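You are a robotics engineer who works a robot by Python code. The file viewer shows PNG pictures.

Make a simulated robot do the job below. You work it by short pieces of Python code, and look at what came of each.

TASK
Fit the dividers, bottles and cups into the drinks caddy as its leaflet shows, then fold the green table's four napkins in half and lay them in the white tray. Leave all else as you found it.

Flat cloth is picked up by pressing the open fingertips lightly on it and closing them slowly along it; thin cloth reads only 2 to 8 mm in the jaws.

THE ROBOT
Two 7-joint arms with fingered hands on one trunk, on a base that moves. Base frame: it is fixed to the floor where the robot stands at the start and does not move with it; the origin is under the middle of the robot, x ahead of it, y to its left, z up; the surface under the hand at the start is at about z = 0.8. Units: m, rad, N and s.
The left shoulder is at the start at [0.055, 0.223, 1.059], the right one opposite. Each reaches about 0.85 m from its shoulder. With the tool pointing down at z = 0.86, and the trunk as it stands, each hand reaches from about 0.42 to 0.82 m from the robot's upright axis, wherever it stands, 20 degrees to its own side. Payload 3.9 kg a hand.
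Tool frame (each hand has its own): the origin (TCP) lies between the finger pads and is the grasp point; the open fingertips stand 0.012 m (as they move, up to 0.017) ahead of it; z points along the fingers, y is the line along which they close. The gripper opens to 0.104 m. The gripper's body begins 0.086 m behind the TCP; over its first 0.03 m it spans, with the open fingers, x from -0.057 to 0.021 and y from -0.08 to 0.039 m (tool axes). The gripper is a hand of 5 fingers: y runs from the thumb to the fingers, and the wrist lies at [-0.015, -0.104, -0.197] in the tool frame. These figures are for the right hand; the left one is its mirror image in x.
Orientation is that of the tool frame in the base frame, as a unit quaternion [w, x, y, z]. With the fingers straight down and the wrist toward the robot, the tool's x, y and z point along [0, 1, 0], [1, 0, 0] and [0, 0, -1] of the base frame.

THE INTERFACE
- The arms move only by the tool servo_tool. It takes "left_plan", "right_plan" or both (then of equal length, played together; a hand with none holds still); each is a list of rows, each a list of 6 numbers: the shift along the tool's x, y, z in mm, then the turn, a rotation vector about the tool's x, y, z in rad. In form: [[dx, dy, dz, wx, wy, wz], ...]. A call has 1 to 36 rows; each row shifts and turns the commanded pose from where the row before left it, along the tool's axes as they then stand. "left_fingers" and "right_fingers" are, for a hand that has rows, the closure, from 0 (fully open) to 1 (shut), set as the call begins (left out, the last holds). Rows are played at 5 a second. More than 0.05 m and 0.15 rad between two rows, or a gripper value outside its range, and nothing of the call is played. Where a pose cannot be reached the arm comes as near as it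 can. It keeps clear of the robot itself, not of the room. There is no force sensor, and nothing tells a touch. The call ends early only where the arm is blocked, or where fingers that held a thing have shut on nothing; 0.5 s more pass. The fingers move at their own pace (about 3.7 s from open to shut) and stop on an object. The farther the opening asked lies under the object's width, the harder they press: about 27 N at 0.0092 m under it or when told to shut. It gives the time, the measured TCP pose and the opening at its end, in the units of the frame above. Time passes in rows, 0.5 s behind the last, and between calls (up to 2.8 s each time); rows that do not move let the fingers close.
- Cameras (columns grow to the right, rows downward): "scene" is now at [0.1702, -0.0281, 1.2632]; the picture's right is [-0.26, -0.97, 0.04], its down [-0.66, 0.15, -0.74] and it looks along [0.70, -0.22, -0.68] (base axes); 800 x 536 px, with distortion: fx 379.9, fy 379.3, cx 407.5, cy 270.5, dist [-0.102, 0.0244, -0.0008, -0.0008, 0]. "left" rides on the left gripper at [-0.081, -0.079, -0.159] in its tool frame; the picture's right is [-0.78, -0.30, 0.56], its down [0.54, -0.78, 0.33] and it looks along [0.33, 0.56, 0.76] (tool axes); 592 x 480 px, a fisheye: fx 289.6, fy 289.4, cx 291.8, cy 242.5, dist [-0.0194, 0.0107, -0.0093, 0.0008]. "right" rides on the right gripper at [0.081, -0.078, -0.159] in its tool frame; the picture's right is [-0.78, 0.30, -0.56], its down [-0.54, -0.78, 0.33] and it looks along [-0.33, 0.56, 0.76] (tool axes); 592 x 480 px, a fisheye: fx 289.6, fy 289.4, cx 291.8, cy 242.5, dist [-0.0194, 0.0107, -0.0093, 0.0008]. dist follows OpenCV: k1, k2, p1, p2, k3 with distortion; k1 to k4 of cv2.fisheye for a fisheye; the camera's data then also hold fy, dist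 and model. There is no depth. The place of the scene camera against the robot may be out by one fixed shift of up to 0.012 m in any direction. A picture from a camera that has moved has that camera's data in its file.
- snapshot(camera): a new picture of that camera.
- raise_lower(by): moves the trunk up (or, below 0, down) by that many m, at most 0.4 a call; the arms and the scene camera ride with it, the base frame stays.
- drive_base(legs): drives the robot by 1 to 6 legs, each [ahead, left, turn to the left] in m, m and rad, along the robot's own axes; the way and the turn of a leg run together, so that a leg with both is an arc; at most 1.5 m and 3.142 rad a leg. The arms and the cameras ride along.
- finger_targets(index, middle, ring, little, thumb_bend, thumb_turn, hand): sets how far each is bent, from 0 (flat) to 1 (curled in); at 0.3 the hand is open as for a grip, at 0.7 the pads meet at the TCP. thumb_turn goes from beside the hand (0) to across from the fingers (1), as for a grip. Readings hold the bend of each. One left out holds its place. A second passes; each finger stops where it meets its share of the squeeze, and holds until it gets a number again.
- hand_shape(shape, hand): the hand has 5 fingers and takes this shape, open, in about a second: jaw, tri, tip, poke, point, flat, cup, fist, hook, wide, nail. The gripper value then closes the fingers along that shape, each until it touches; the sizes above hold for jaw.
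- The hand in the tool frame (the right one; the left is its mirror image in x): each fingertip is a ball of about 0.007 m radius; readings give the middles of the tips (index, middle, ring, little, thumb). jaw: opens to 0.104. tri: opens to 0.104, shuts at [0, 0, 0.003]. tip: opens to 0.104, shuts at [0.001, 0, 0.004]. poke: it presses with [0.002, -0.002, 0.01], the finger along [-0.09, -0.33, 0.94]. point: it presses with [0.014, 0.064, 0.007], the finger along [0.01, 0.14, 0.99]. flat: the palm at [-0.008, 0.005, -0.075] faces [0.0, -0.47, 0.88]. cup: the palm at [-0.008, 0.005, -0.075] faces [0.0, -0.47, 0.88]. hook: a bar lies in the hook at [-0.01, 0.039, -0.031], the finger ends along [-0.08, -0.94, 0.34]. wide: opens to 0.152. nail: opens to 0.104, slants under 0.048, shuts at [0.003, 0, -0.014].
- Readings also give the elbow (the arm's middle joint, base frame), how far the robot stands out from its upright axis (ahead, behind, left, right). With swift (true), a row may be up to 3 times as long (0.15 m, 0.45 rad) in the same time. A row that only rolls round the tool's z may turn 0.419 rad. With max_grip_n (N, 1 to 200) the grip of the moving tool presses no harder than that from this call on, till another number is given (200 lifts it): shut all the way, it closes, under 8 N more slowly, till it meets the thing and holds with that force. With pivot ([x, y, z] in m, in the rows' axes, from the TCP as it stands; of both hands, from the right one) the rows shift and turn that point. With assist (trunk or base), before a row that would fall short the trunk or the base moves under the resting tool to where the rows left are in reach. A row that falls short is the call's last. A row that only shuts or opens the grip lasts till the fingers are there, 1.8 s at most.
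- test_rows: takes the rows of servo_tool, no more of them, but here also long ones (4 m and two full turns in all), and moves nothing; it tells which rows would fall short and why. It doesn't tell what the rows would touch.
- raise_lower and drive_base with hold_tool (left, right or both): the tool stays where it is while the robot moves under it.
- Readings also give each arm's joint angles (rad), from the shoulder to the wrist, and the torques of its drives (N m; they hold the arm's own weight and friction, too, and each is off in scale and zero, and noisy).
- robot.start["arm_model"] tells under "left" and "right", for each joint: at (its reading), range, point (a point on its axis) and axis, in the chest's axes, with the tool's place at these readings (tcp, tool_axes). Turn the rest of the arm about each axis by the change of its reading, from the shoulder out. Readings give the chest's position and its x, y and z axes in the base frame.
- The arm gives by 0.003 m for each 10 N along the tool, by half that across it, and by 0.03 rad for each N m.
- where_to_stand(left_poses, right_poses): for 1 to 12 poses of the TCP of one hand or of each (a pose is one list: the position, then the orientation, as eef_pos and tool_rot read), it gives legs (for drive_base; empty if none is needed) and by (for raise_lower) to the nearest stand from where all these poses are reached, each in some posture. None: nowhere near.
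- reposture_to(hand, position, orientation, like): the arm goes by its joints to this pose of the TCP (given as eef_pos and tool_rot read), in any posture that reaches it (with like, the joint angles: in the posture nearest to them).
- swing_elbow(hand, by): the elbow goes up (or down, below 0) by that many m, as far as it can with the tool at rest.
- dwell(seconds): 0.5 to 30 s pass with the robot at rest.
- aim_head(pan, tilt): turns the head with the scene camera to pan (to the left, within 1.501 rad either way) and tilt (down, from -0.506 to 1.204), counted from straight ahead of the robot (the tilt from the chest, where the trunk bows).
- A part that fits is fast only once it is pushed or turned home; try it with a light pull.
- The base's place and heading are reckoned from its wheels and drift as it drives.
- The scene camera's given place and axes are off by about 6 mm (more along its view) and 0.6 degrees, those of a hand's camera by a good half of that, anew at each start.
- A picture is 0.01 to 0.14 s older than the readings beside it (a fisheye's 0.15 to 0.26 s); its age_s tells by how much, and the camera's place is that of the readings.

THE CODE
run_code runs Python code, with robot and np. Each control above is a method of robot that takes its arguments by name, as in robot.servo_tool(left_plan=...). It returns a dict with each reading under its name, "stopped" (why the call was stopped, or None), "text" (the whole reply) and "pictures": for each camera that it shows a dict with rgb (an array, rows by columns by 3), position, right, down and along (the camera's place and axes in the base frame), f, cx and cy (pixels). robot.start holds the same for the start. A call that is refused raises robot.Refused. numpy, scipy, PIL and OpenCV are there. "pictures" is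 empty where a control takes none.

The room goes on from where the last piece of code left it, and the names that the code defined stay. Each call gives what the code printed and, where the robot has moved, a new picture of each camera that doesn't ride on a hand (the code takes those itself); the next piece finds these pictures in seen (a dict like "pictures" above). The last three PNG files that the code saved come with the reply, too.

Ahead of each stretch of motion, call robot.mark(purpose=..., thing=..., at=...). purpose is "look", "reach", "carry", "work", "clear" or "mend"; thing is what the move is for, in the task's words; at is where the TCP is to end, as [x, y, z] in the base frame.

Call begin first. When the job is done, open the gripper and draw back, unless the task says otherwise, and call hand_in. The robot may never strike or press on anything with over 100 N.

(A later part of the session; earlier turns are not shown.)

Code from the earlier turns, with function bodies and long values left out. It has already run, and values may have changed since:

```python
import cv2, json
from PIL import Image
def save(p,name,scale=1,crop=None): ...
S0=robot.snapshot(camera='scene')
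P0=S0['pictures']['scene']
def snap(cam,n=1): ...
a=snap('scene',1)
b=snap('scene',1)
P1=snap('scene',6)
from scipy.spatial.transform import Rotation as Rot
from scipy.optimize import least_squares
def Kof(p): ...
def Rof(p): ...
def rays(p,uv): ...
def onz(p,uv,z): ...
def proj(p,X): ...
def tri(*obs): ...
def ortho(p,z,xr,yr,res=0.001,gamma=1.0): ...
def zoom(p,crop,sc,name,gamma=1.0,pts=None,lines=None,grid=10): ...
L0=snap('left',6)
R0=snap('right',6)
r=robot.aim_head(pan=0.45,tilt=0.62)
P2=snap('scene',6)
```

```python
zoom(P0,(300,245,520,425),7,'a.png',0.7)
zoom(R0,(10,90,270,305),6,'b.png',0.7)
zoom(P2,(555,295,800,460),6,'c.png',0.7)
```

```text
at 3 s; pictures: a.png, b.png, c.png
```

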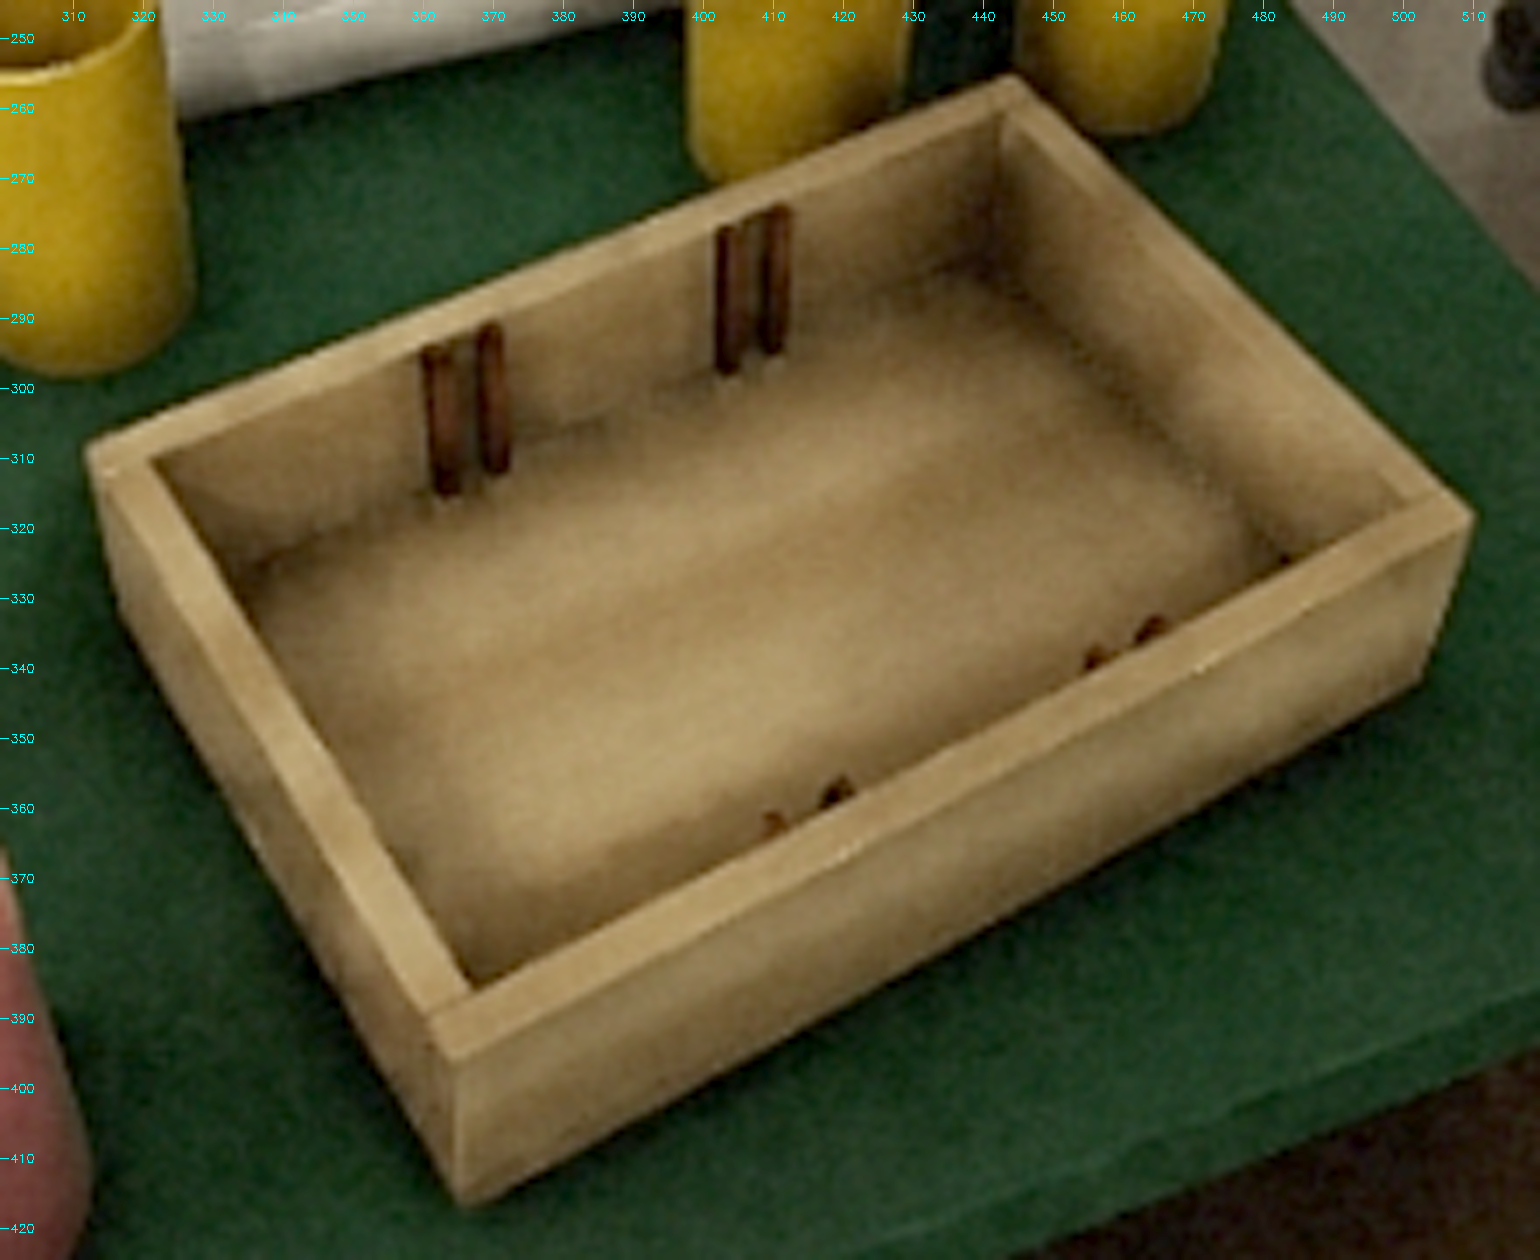

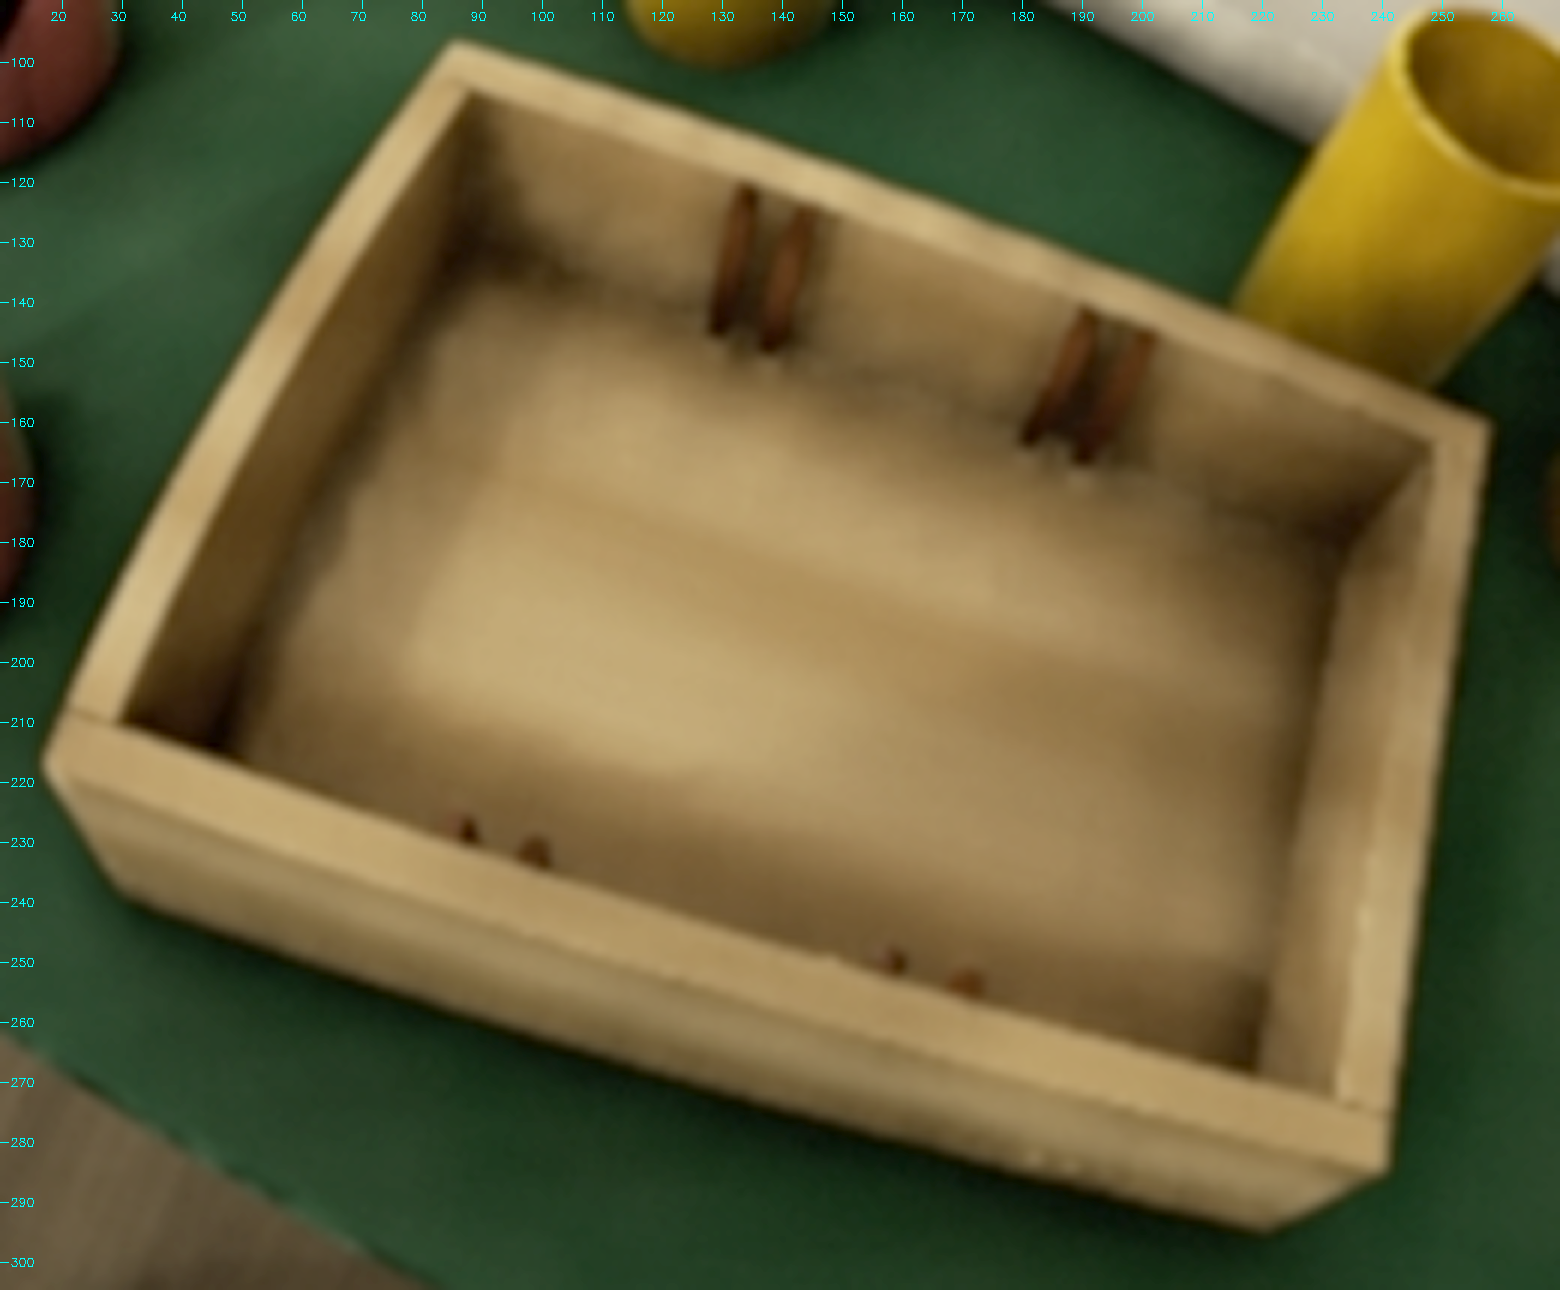

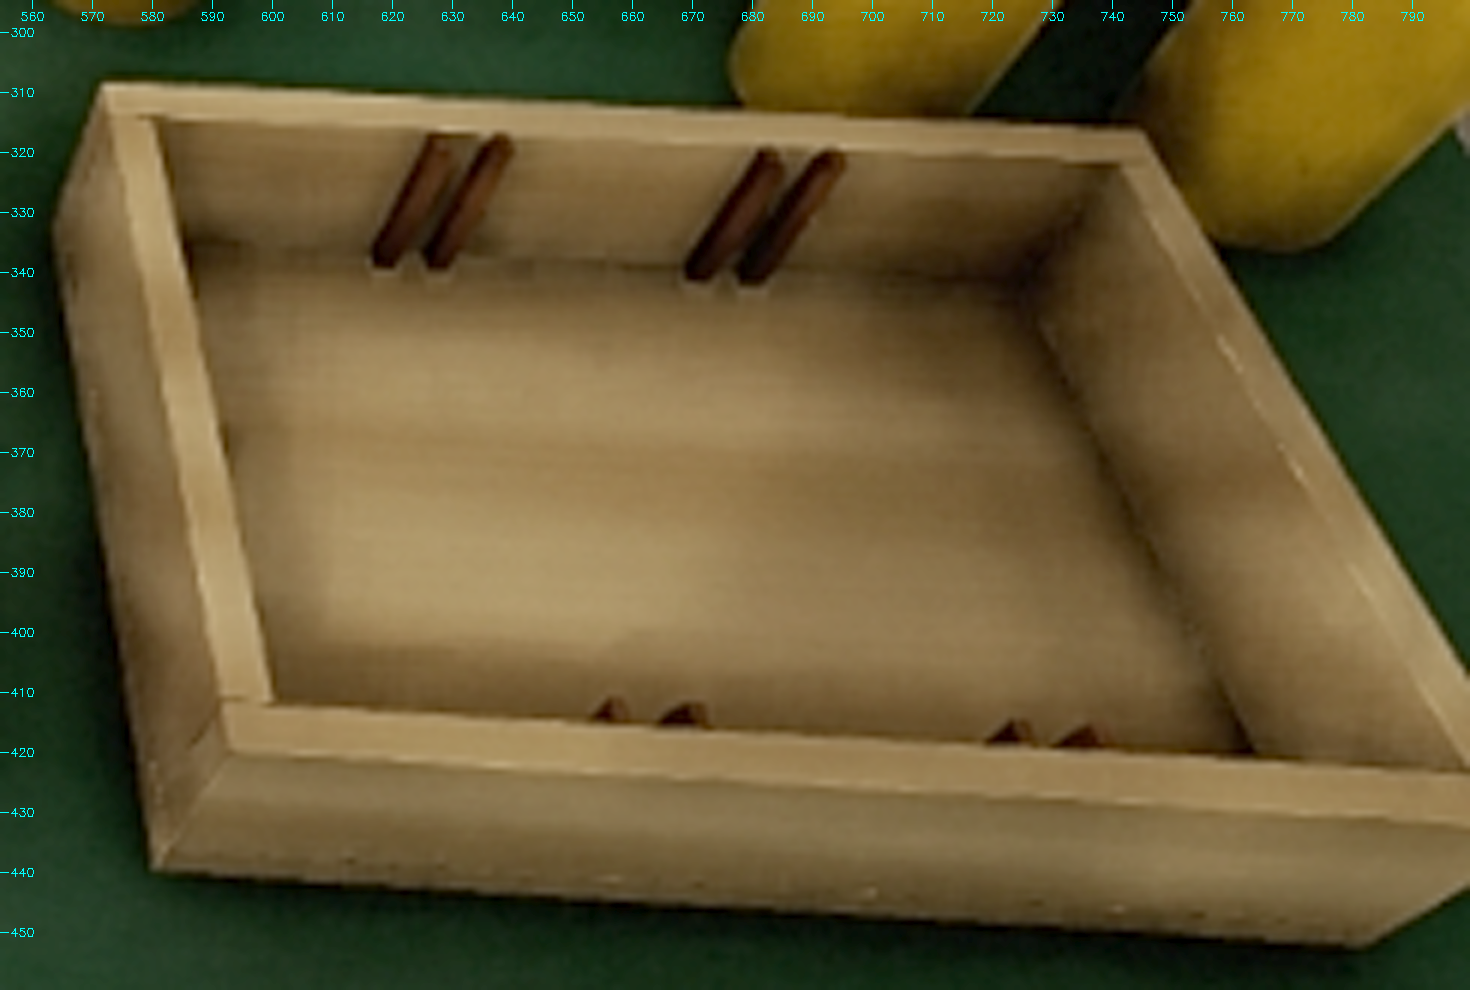

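```python
zoom(L0,(440,140,592,420),5,'a.png',0.7)
zoom(R0,(60,0,230,110),8,'b.png',0.55)
zoom(P2,(460,160,620,310),9,'c.png',0.55)
```

```text
at 3 s; pictures: a.png, b.png, c.png
```

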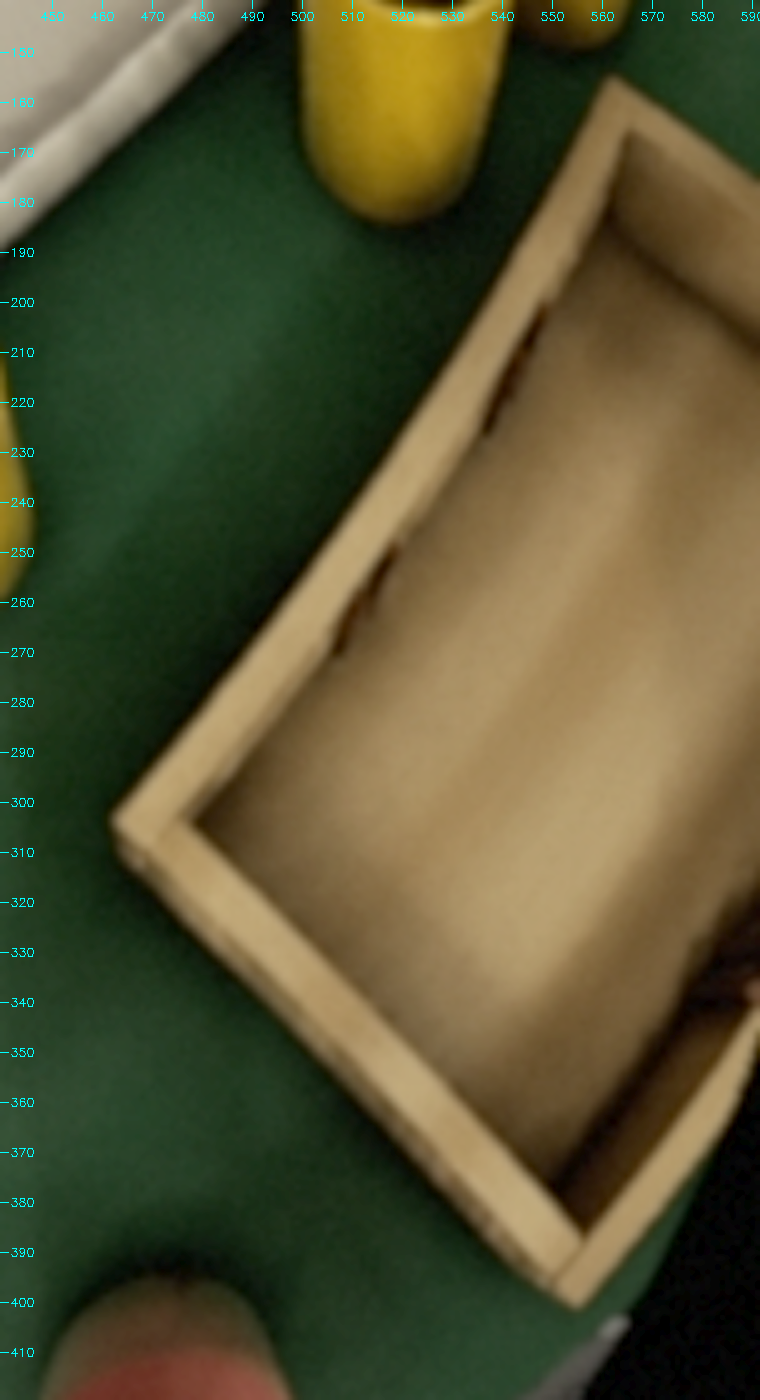

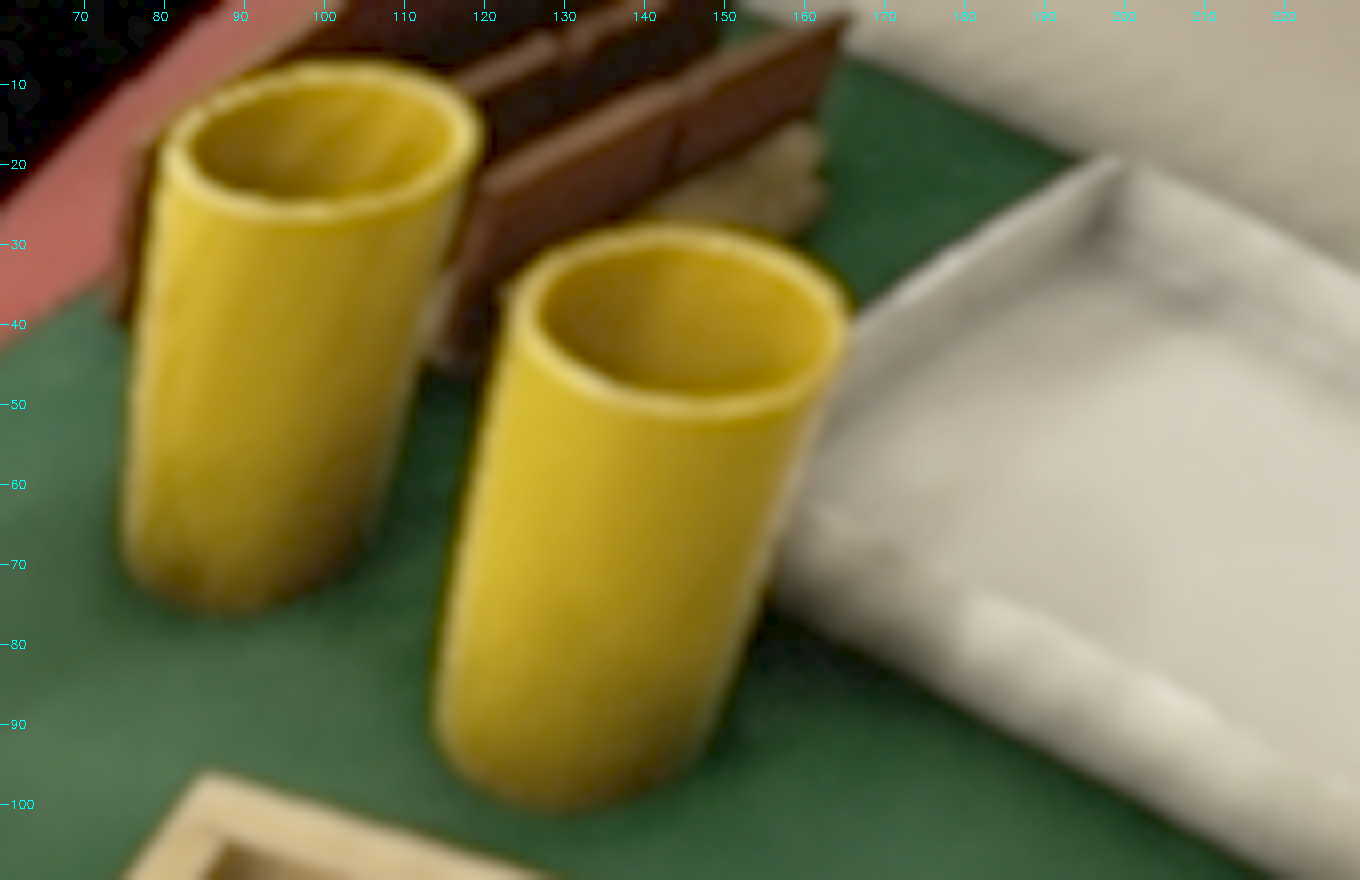

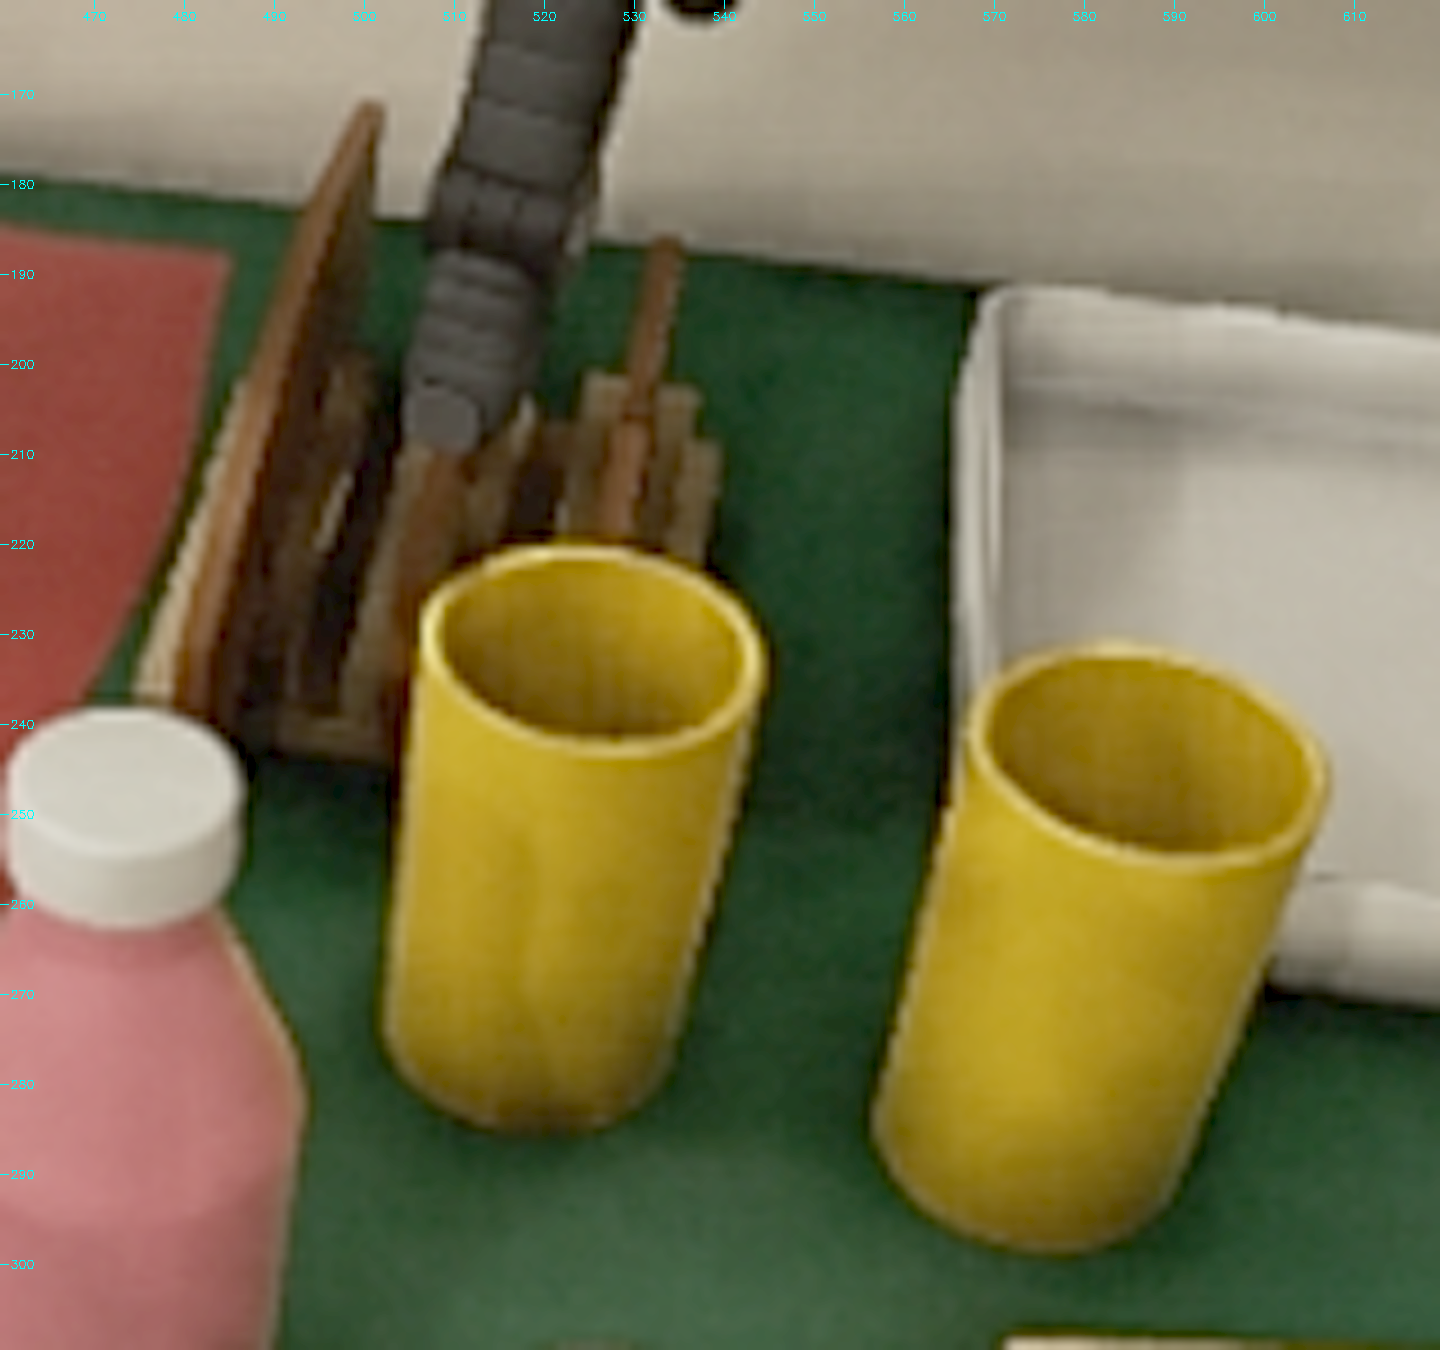

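```python
def Z(crop,sc): return lambda x,y:((x+.5)/sc-.5+crop[0],(y+.5)/sc-.5+crop[1])
V={'P0':(P0,'scene'),'P1':(P1,'scene'),'P2':(P2,'scene'),'L0':(L0,'left'),'R0':(R0,'right')}
OBS=[]
def add(v,z,**k):
    for n,xy in k.items(): OBS.append((v,n,np.array(z(*xy))))
add('P0',Z((300,245),7),oFL=(86,450),oFR=(1013,72),oNR=(1477,515),oNL=(456,1060),iFL=(149,458),iFR=(1003,112),iNR=(1408,503),iNL=(472,990),bNL=(466,1210),bNR=(1421,680),bFL=(119,610))
add('R0',Z((10,90),6),oFL=(453,39),oFR=(1493,424),oNR=(1390,1169),oNL=(42,765),iFL=(472,92),iFR=(1434,445),iNR=(1337,1098),iNL=(117,722),bNL=(122,895),bNR=(1268,1233))
add('P2',Z((555,295),6),oFL=(102,83),oFR=(1143,130),oNL=(229,752),iFL=(153,117),iFR=(1121,165),iNL=(274,702),bNL=(152,870),bNR=(1367,947),bFL=(53,228))
add('L0',Z((440,140),5),oFL=(110,820),oFR=(613,73),oNL=(578,1311),iFL=(192,822),iFR=(632,128),iNL=(586,1240))
add('P2',Z((460,160),9),c1=(594,650),c2=(1148,755),Af=(668,238),An_=(640,410),Lf=(372,103),b1=(124,783),redFR=(232,256))
add('P0',Z((170,190),10),c1=(727,653),Af=(722,175),An_=(740,385),Bf=(535,208),Bn_=(537,412),Ln=(312,830),Lnb=(395,1020),b1=(148,1022))
add('R0',Z((60,0),8),c1=(322,140),c2=(682,322),Af=(850,18),An=(480,185),An_=(680,88),Bn_=(560,40))
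add('L0',Z((240,160),8),c1=(858,846),Af=(455,150),An=(765,640),Bf=(328,262),Bn_=(450,488),Lf=(148,268),Ln=(510,1045),Lnb=(648,1088))
z2=Z((0,0),2)
add('P0',z2,c2=(609,490),c3=(831,448),c4=(930,429),b2=(526,688),shelfR=(971,70),pinkNR=(378,976),pinkFL=(57,720),redNL=(55,697),tabNR=(1162,718),bluePinkFL=(1091,561))
add('L0',z2,c2=(829,440),c3=(1043,256),c4=(1110,186),b1=(666,803),b2=(939,917),pinkFL=(442,790),redNL=(430,769))
add('R0',z2,c3=(524,214),c4=(637,293),tabNR=(499,742),bluePinkFL=(657,549))
add('P2',z2,c3=(1448,535),b2=(1055,645),pinkNR=(812,812),pinkFL=(671,501),redNL=(676,483))
add('P1',z2,c1=(554,1030),c2=(687,1017),c3=(929,982),c4=(1038,962),Af=(570,912),Bf=(530,914))
CAL={'scene':np.zeros(9),'left':np.zeros(6),'right':np.zeros(6)}
def cor(p,cam,c=None):
    c=CAL[cam] if c is None else c
    q=dict(p); R=Rof(p); R2=R@Rot.from_rotvec(c[3:6]).as_matrix()
    q['position']=np.array(p['position'])+R@c[:3]+(c[6:9] if len(c)>6 else 0)
    q['right'],q['down'],q['along']=R2.T; return q
def rz(a): return np.array([[np.cos(a),-np.sin(a),0],[np.sin(a),np.cos(a),0],[0,0,1]])
def caddypts(c):
    x,y,a,zt,H,W,Ln,t=c; out={}
    for n,(sx,sy) in dict(FL=(1,1),FR=(1,-1),NR=(-1,-1),NL=(-1,1)).items():
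        out['o'+n]=np.array([x,y,zt+H])+rz(a)@[sx*W/2,sy*Ln/2,0]
        out['i'+n]=np.array([x,y,zt+H])+rz(a)@[sx*(W/2-t),sy*(Ln/2-t),0]
        out['b'+n]=np.array([x,y,zt])+rz(a)@[sx*W/2,sy*Ln/2,0]
    return out
names=sorted({n for v,n,u in OBS}); cad0=np.array([.5,-.11,-.2,.8,.05,.17,.24,.01]); cn=caddypts(cad0).keys()
free=[n for n in names if n not in cn and sum(o[1]==n for o in OBS)>=2]
X0={n:tri(*[(V[v][0],u) for v,m,u in OBS if m==n])[0] for n in free}
flat=['pinkNR','pinkFL','redNL','tabNR']
def unpack(x):
    cal={'scene':x[:9],'left':x[9:15],'right':x[15:21]}; cad=x[21:29]
    pts=caddypts(cad); pts.update({n:x[29+3*i:32+3*i] for i,n in enumerate(free)}); return cal,cad,pts
def res(x):
    cal,cad,pts=unpack(x); cv={v:cor(p,c,cal[c]) for v,(p,c) in V.items()}; r=[]
    for v,n,u in OBS:
        if n in pts: r+=list((proj(cv[v],pts[n])[0]-u)/0.5)
    r+=list(cal['scene']/np.array([.004,.004,.006,.007,.007,.007,.005,.005,.005]))
    for c in('left','right'): r+=list(cal[c]/np.array([.002,.002,.003,.004,.004,.004]))
    for n in flat: r.append((pts[n][2]-cad[3]-.001)/.001)
    for n in('c2','c3','c4'): r.append((pts[n][2]-pts['c1'][2])/.0005)
    r.append((pts['b1'][2]-pts['b2'][2])/.0005)
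    return np.array(r)
x0=np.r_[np.zeros(21),cad0,np.concatenate([X0[n] for n in free])]
s=least_squares(res,x0,loss='soft_l1',x_scale=.01); cal,cad,pts=unpack(s.x)
sd=np.sqrt(np.diag(np.linalg.inv(s.jac.T@s.jac)))
print(cal,cad,sd[21:29]); 
for n in free: print(n,pts[n])
cv={v:cor(p,c,cal[c]) for v,(p,c) in V.items()}
for v,n,u in OBS:
    if n in pts:
        e=proj(cv[v],pts[n])[0]-u
        if np.abs(e).max()>.7: print(v,n,e)
```

```text
{'scene': array([ 0.0014,  0.0007, -0.0203, -0.0018, -0.0089,  0.0027,  0.0021,  0.0007, -0.0048]), 'left': array([-0.0008,  0.0005,  0.0009, -0.0008, -0.0013, -0.0045]), 'right': array([ 0.0012,  0.0007, -0.0006, -0.0028,  0.0053,  0.0002])} [ 0.4987 -0.1334  0.3047  0.8013  0.0561  0.1629  0.2378  0.0105] [0.0023 0.0018 0.0017 0.0045 0.0008 0.0017 0.0025 0.0002]
Af [0.8477 0.1221 0.8502]
An [0.7018 0.1066 0.8551]
An_ [0.7721 0.1131 0.8541]
Bf [0.8482 0.1599 0.8464]
Bn_ [0.7701 0.1504 0.8532]
Lf [0.8713 0.1969 0.8579]
Ln [0.6615 0.1778 0.8531]
Lnb [0.6608 0.176  0.809 ]
b1 [0.5038 0.1402 0.957 ]
b2 [0.412  0.0509 0.9561]
bluePinkFL [ 0.5719 -0.4139  0.7936]
c1 [0.6407 0.0978 0.8932]
c2 [0.6437 0.0043 0.8935]
c3 [ 0.6615 -0.1833  0.8931]
c4 [ 0.6712 -0.2776  0.893 ]
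pinkFL [0.5781 0.4375 0.8022]
pinkNR [0.3435 0.1709 0.8023]
redNL [0.6021 0.4485 0.8022]
tabNR [ 0.3892 -0.3435  0.8028]
P0 oFL [-0.1386 -0.8575]
P0 oNL [-0.807   0.3845]
R0 oFR [-0.9137  0.3426]
R0 bNR [ 0.3769 -0.7118]
L0 oFL [1.3086 0.6012]
L0 oFR [-0.0954  1.4172]
L0 iFL [-2.2283 -0.8272]
P0 An_ [ 0.1703 -0.992 ]
P0 Bf [-0.0772  0.8768]
P0 Ln [-1.3396 -0.0812]
P0 b1 [0.2173 1.0719]
R0 Bn_ [ 0.7222 -0.0782]
L0 Ln [ 0.7146 -0.168 ]
P0 b2 [-0.8546 -0.3508]
P0 tabNR [-14.8236   8.122 ]
L0 c2 [-0.0527 -0.7152]
L0 c3 [ 0.4654 -1.2969]
L0 c4 [ 0.9454 -0.0849]
L0 b2 [0.7028 0.2099]
R0 tabNR [3.5054 0.0474]
P1 c1 [0.1351 0.8709]
P1 c2 [-0.3202  1.5728]
P1 Af [ 0.1637 -1.8627]
at 3 s; pictures: none, as the robot has not moved
```

```python
def qR(q): return Rot.from_quat([q[1],q[2],q[3],q[0]]).as_matrix()
def Rq(R): q=Rot.from_matrix(R).as_quat(); return [q[3],q[0],q[1],q[2]]
def tips(r,h): return np.array(r[h+'_eef_pos'])+np.array(r[h+'_fingertips'])@qR(r[h+'_tool_rot']).T
ST=r
def circ(c,rad,n=24,ax=None):
    t=np.linspace(0,2*np.pi,n+1)
    if ax is None: u,v=np.array([1,0,0.]),np.array([0,1,0.])
    else:
        ax=ax/np.linalg.norm(ax); u=np.cross(ax,[.3,.1,1]);u/=np.linalg.norm(u);v=np.cross(ax,u)
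    return np.array(c)+rad*(np.cos(t)[:,None]*u+np.sin(t)[:,None]*v)
def balls(p,T): return [circ(t,.007,12,t-p['position']) for t in T]
T=np.r_[tips(ST,'left'),tips(ST,'right')]
ims=[]
for v,cr in (('P0',(160,150,260,260)),('P0',(500,225,600,335)),('P2',(470,110,570,220))):
    zoom(cv[v],cr,6,'t.png',0.45,lines=balls(cv[v],T)); ims.append(np.array(Image.open('t.png')))
Image.fromarray(np.hstack(ims)).save('a.png')
ims=[]
for v,cr in (('L0',(210,180,310,280)),('L0',(270,330,370,430)),('R0',(280,190,380,290)),('R0',(220,330,320,430))):
    zoom(cv[v],cr,6,'t.png',0.4,lines=balls(cv[v],T)); ims.append(np.array(Image.open('t.png')))
Image.fromarray(np.vstack([np.hstack(ims[:2]),np.hstack(ims[2:])])).save('b.png')
Image.fromarray(np.hstack([ortho(cv['P2'],.802,(.28,.95),(0.1,.85)),ortho(cv['P0'],.802,(.28,.95),(-.45,.1))])).save('c.png')
```

```text
at 3 s; pictures: t.png, b.png, c.png
```

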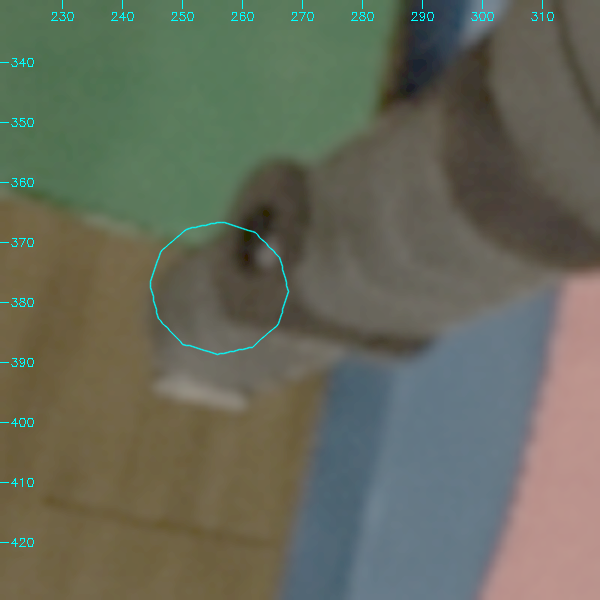

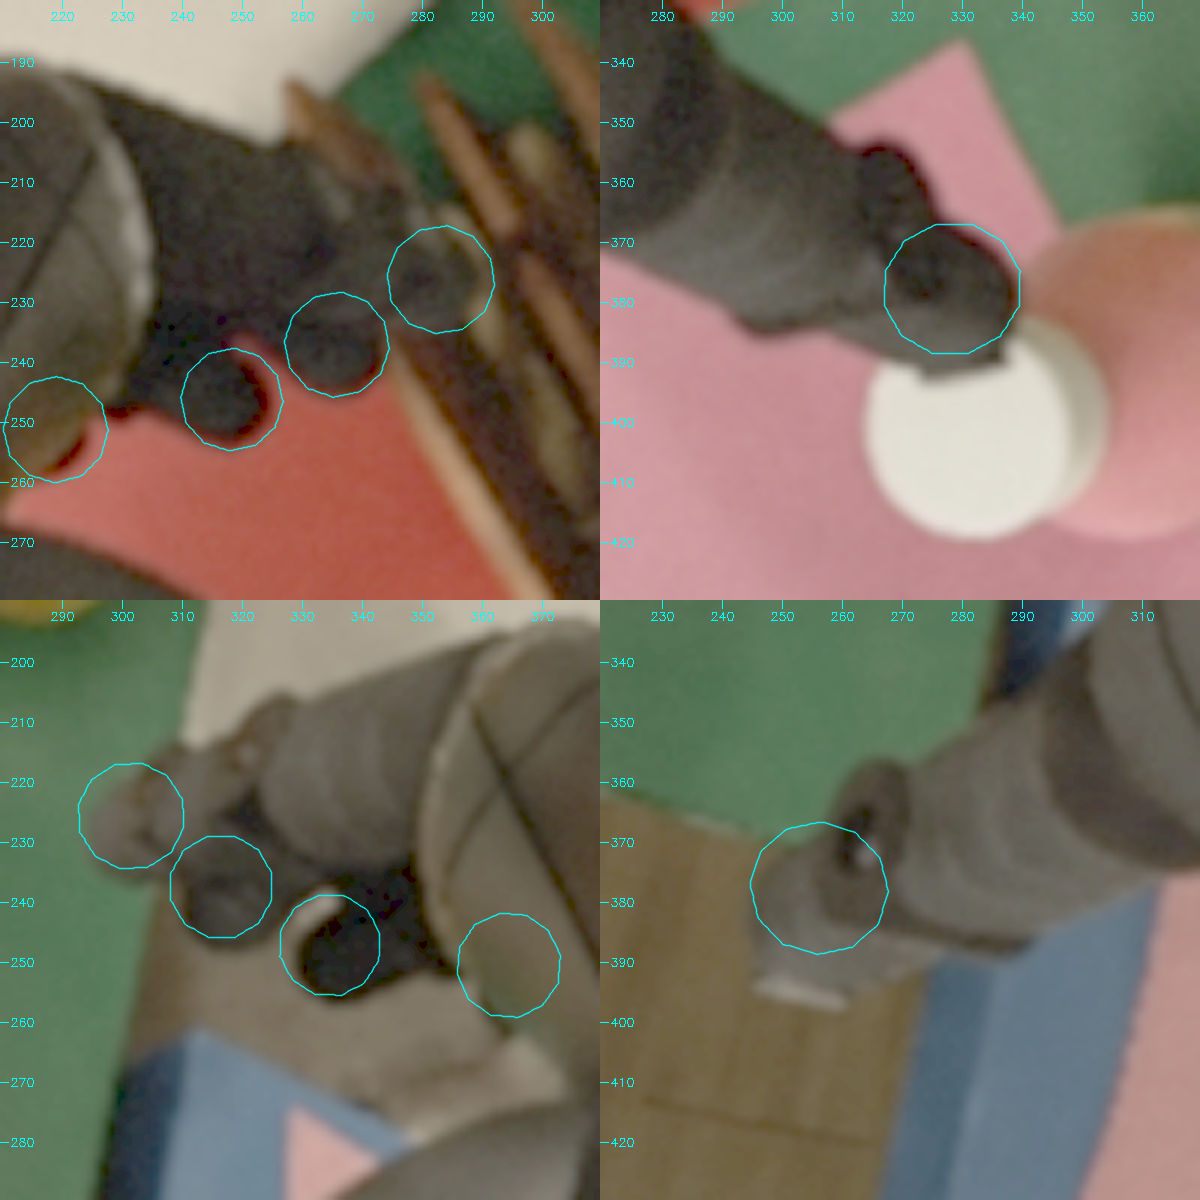

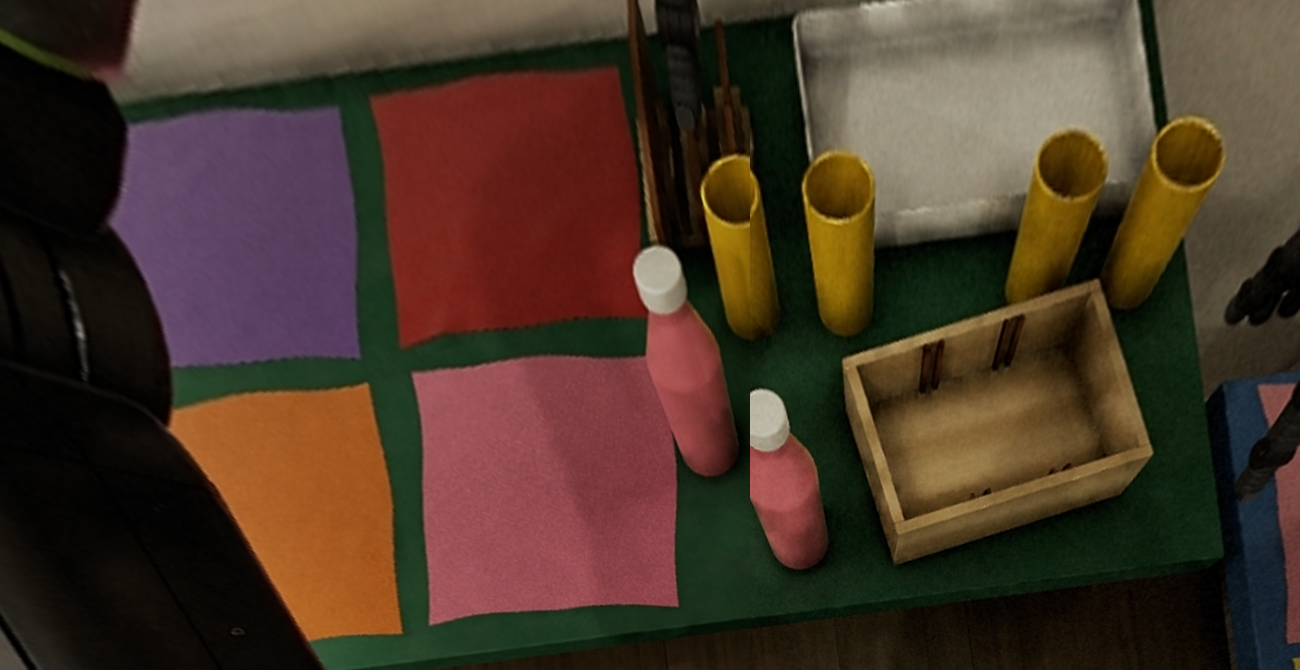

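View /workdir/runs/start0/a.png

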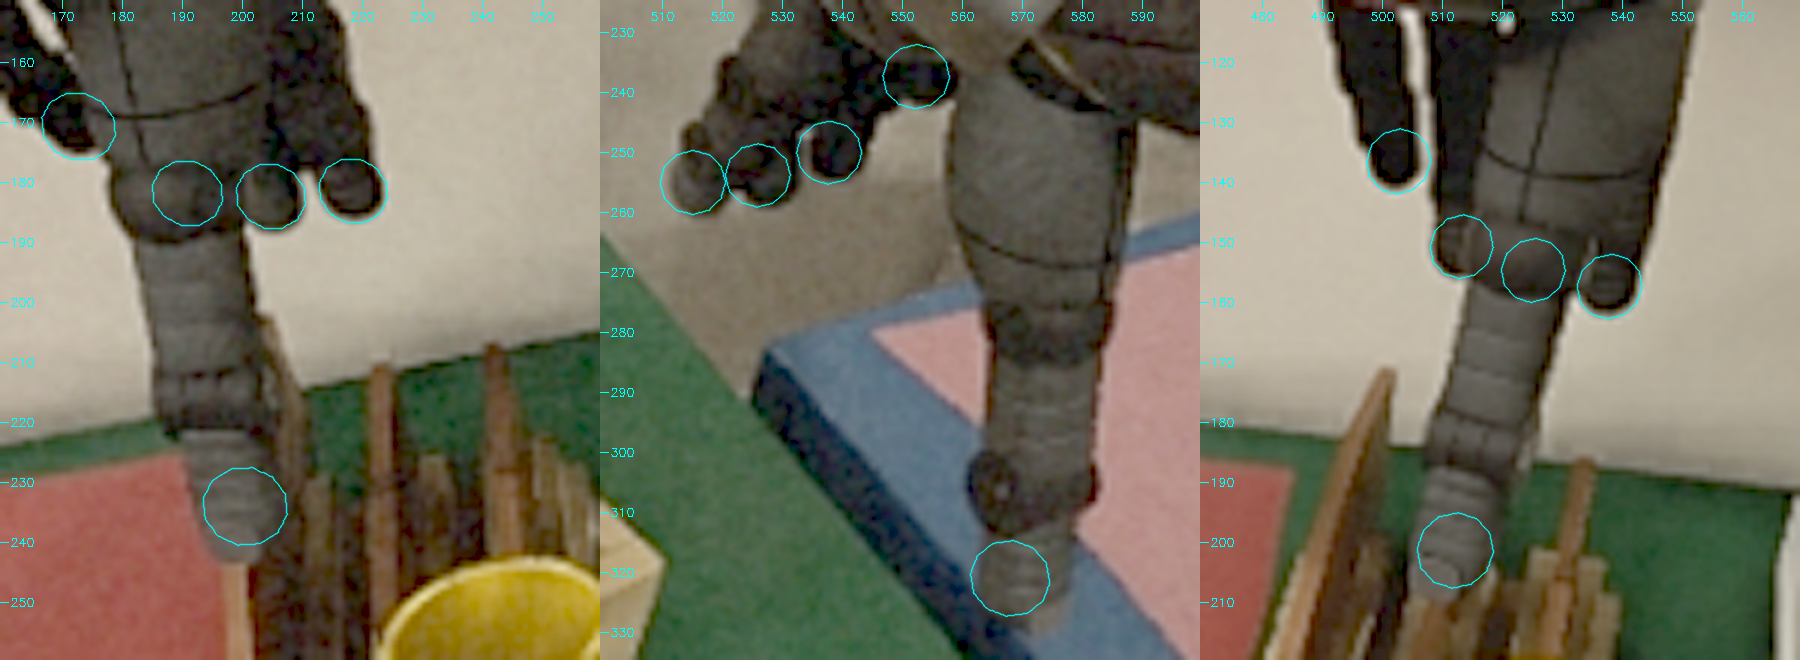

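```python
OBS=[o for o in OBS if not(o[0]=='R0' and o[1]=='tabNR') and not (o[0]=='L0' and o[1]=='iFL')]
z1=lambda x,y:(x,y)
KN={}
for i,n in enumerate(['li','lm','lr','ll','lt','ri','rm','rr','rl','rt']): KN[n]=T[i]
add('P0',z1,li=(218,180.5),ll=(171.7,169.7),ri=(515.5,255.8),rr=(538.7,250),rl=(553,238))
add('P2',z1,li=(537.2,156.3),ll=(501.7,135.8))
add('L0',z1,lm=(265.3,236.8),lr=(247.3,245.8))
add('R0',z1,rm=(317,239.7),rr=(335.5,249.0))
add('P1',z2,shR=(1056,617),shRb=(1056,634),shL=(464,650),trFR=(932,858),trFL=(644,902),tabFR=(943,855))
add('P0',z2,shR=(971,70),shRb=(970,95),trFR=(838,352),trFL=(559,405),tabFR=(848,352))
add('R0',z2,shR=(955,66),shRb=(940,75),trFR=(651,196),trFL=(399,39),tabFR=(663,207))
add('L0',z2,shL=(196,288),trFR=(886,99),trFL=(652,297),trNR=(1053,186))
add('P2',z2,trFR=(1473,422),trFL=(1140,383),tabFR=(1489,427))
names=sorted({n for v,n,u in OBS})
free=[n for n in names if n not in cn and n not in KN and sum(o[1]==n for o in OBS)>=2]
X0={n:tri(*[(cv[v],u) for v,m,u in OBS if m==n])[0] for n in free}
flat=['pinkNR','pinkFL','redNL','tabFR']
def unpack(x):
    cal={'scene':x[:9],'left':x[9:15],'right':x[15:21]}; cad=x[21:29]
    pts=caddypts(cad); pts.update({n:x[29+3*i:32+3*i] for i,n in enumerate(free)}); pts.update(KN); return cal,cad,pts
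x0=np.r_[s.x[:29],np.concatenate([X0[n] for n in free])]
s=least_squares(res,x0,loss='soft_l1',x_scale=.01); cal,cad,pts=unpack(s.x)
sd=np.sqrt(np.diag(np.linalg.inv(s.jac.T@s.jac)))
print(cal,cad,sd[21:29]); CAL.update(cal)
for n in free: print(n,pts[n])
cv={v:cor(p,c,cal[c]) for v,(p,c) in V.items()}
print('trNR',onz(cv['L0'],z2(1053,186),pts['trFR'][2]))
def Rdown(yaw,tilt=0,pitch=0):
    # tool y along heading yaw; tilt about tool y; pitch about tool x
    y=np.array([np.cos(yaw),np.sin(yaw),0]); z=np.array([0,0,-1.]); x=np.cross(y,z)
    return np.array([x,y,z]).T@Rot.from_rotvec([0,tilt,0]).as_matrix()@Rot.from_rotvec([pitch,0,0]).as_matrix()
def pose(p,R): return [float(v) for v in list(p)+Rq(R)]
for tilt in (0,0.2,0.35,0.5):
    ps=[pose([.77,.113,.845],Rdown(.1-np.pi/2,tilt)),pose([.77,.113,.93],Rdown(.1-np.pi/2,tilt)),pose([.51,-.168,.845],Rdown(.305-np.pi/2,tilt)),pose([.51,-.168,.95],Rdown(.305-np.pi/2,tilt)),pose([.5,-.133,.845],Rdown(.305,tilt))]
    print(tilt,Rdown(.1-np.pi/2,tilt)[:,2],robot.where_to_stand(left_poses=ps)['text'])
zoom(P0,(300,330,800,536),3,'a.png',0.4,grid=20)
zoom(R0,(0,280,260,480),4,'b.png',0.5,grid=20)
```

```text
{'scene': array([ 0.0015,  0.0017, -0.0209, -0.0007, -0.0101,  0.0022,  0.0048, -0.0003, -0.0063]), 'left': array([ 0.    ,  0.0002,  0.0007, -0.0027, -0.002 , -0.0044]), 'right': array([ 0.001 , -0.0006,  0.0003, -0.002 ,  0.0035, -0.0012])} [ 0.4987 -0.1328  0.3058  0.8029  0.0559  0.1618  0.2361  0.0104] [0.001  0.0004 0.0015 0.0016 0.0006 0.0006 0.0008 0.0002]
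Af [0.8442 0.1211 0.8523]
An [0.6999 0.1059 0.8567]
An_ [0.7691 0.1122 0.856 ]
Bf [0.8442 0.1585 0.8491]
Bn_ [0.7678 0.1494 0.8549]
Lf [0.8677 0.1954 0.8599]
Ln [0.6599 0.1766 0.8548]
Lnb [0.659  0.1746 0.8112]
b1 [0.5033 0.1388 0.958 ]
b2 [0.412  0.0499 0.957 ]
bluePinkFL [ 0.5712 -0.4104  0.7961]
c1 [0.6392 0.0968 0.8947]
c2 [0.6423 0.004  0.895 ]
c3 [ 0.6601 -0.1821  0.8946]
c4 [ 0.6698 -0.2755  0.8944]
pinkFL [0.5768 0.4345 0.804 ]
pinkNR [0.3442 0.1692 0.8039]
redNL [0.6008 0.4456 0.804 ]
shL [0.6932 0.1528 1.1608]
shR [ 0.7709 -0.3145  1.1589]
shRb [ 0.7613 -0.3113  1.1442]
tabFR [ 0.9768 -0.2958  0.8037]
trFL [0.8872 0.0528 0.829 ]
trFR [ 0.9454 -0.2722  0.8219]
trNR [[ 0.7455 -0.2995  0.8219]]
0 [ 0.  0. -1.] legs: [[0.225, 0.0, 0.0]]
by: 0.0
0.2 [ 0.1977  0.0198 -0.9801] legs: [[0.225, -0.075, 0.0]]
by: 0.0
0.35 [ 0.3412  0.0342 -0.9394] legs: [[0.15, -0.075, 0.0]]
by: 0.0
0.5 [ 0.477   0.0479 -0.8776] legs: [[0.15, -0.075, 0.0]]
by: 0.0
at 3 s; pictures: scene, a.png, b.png
```

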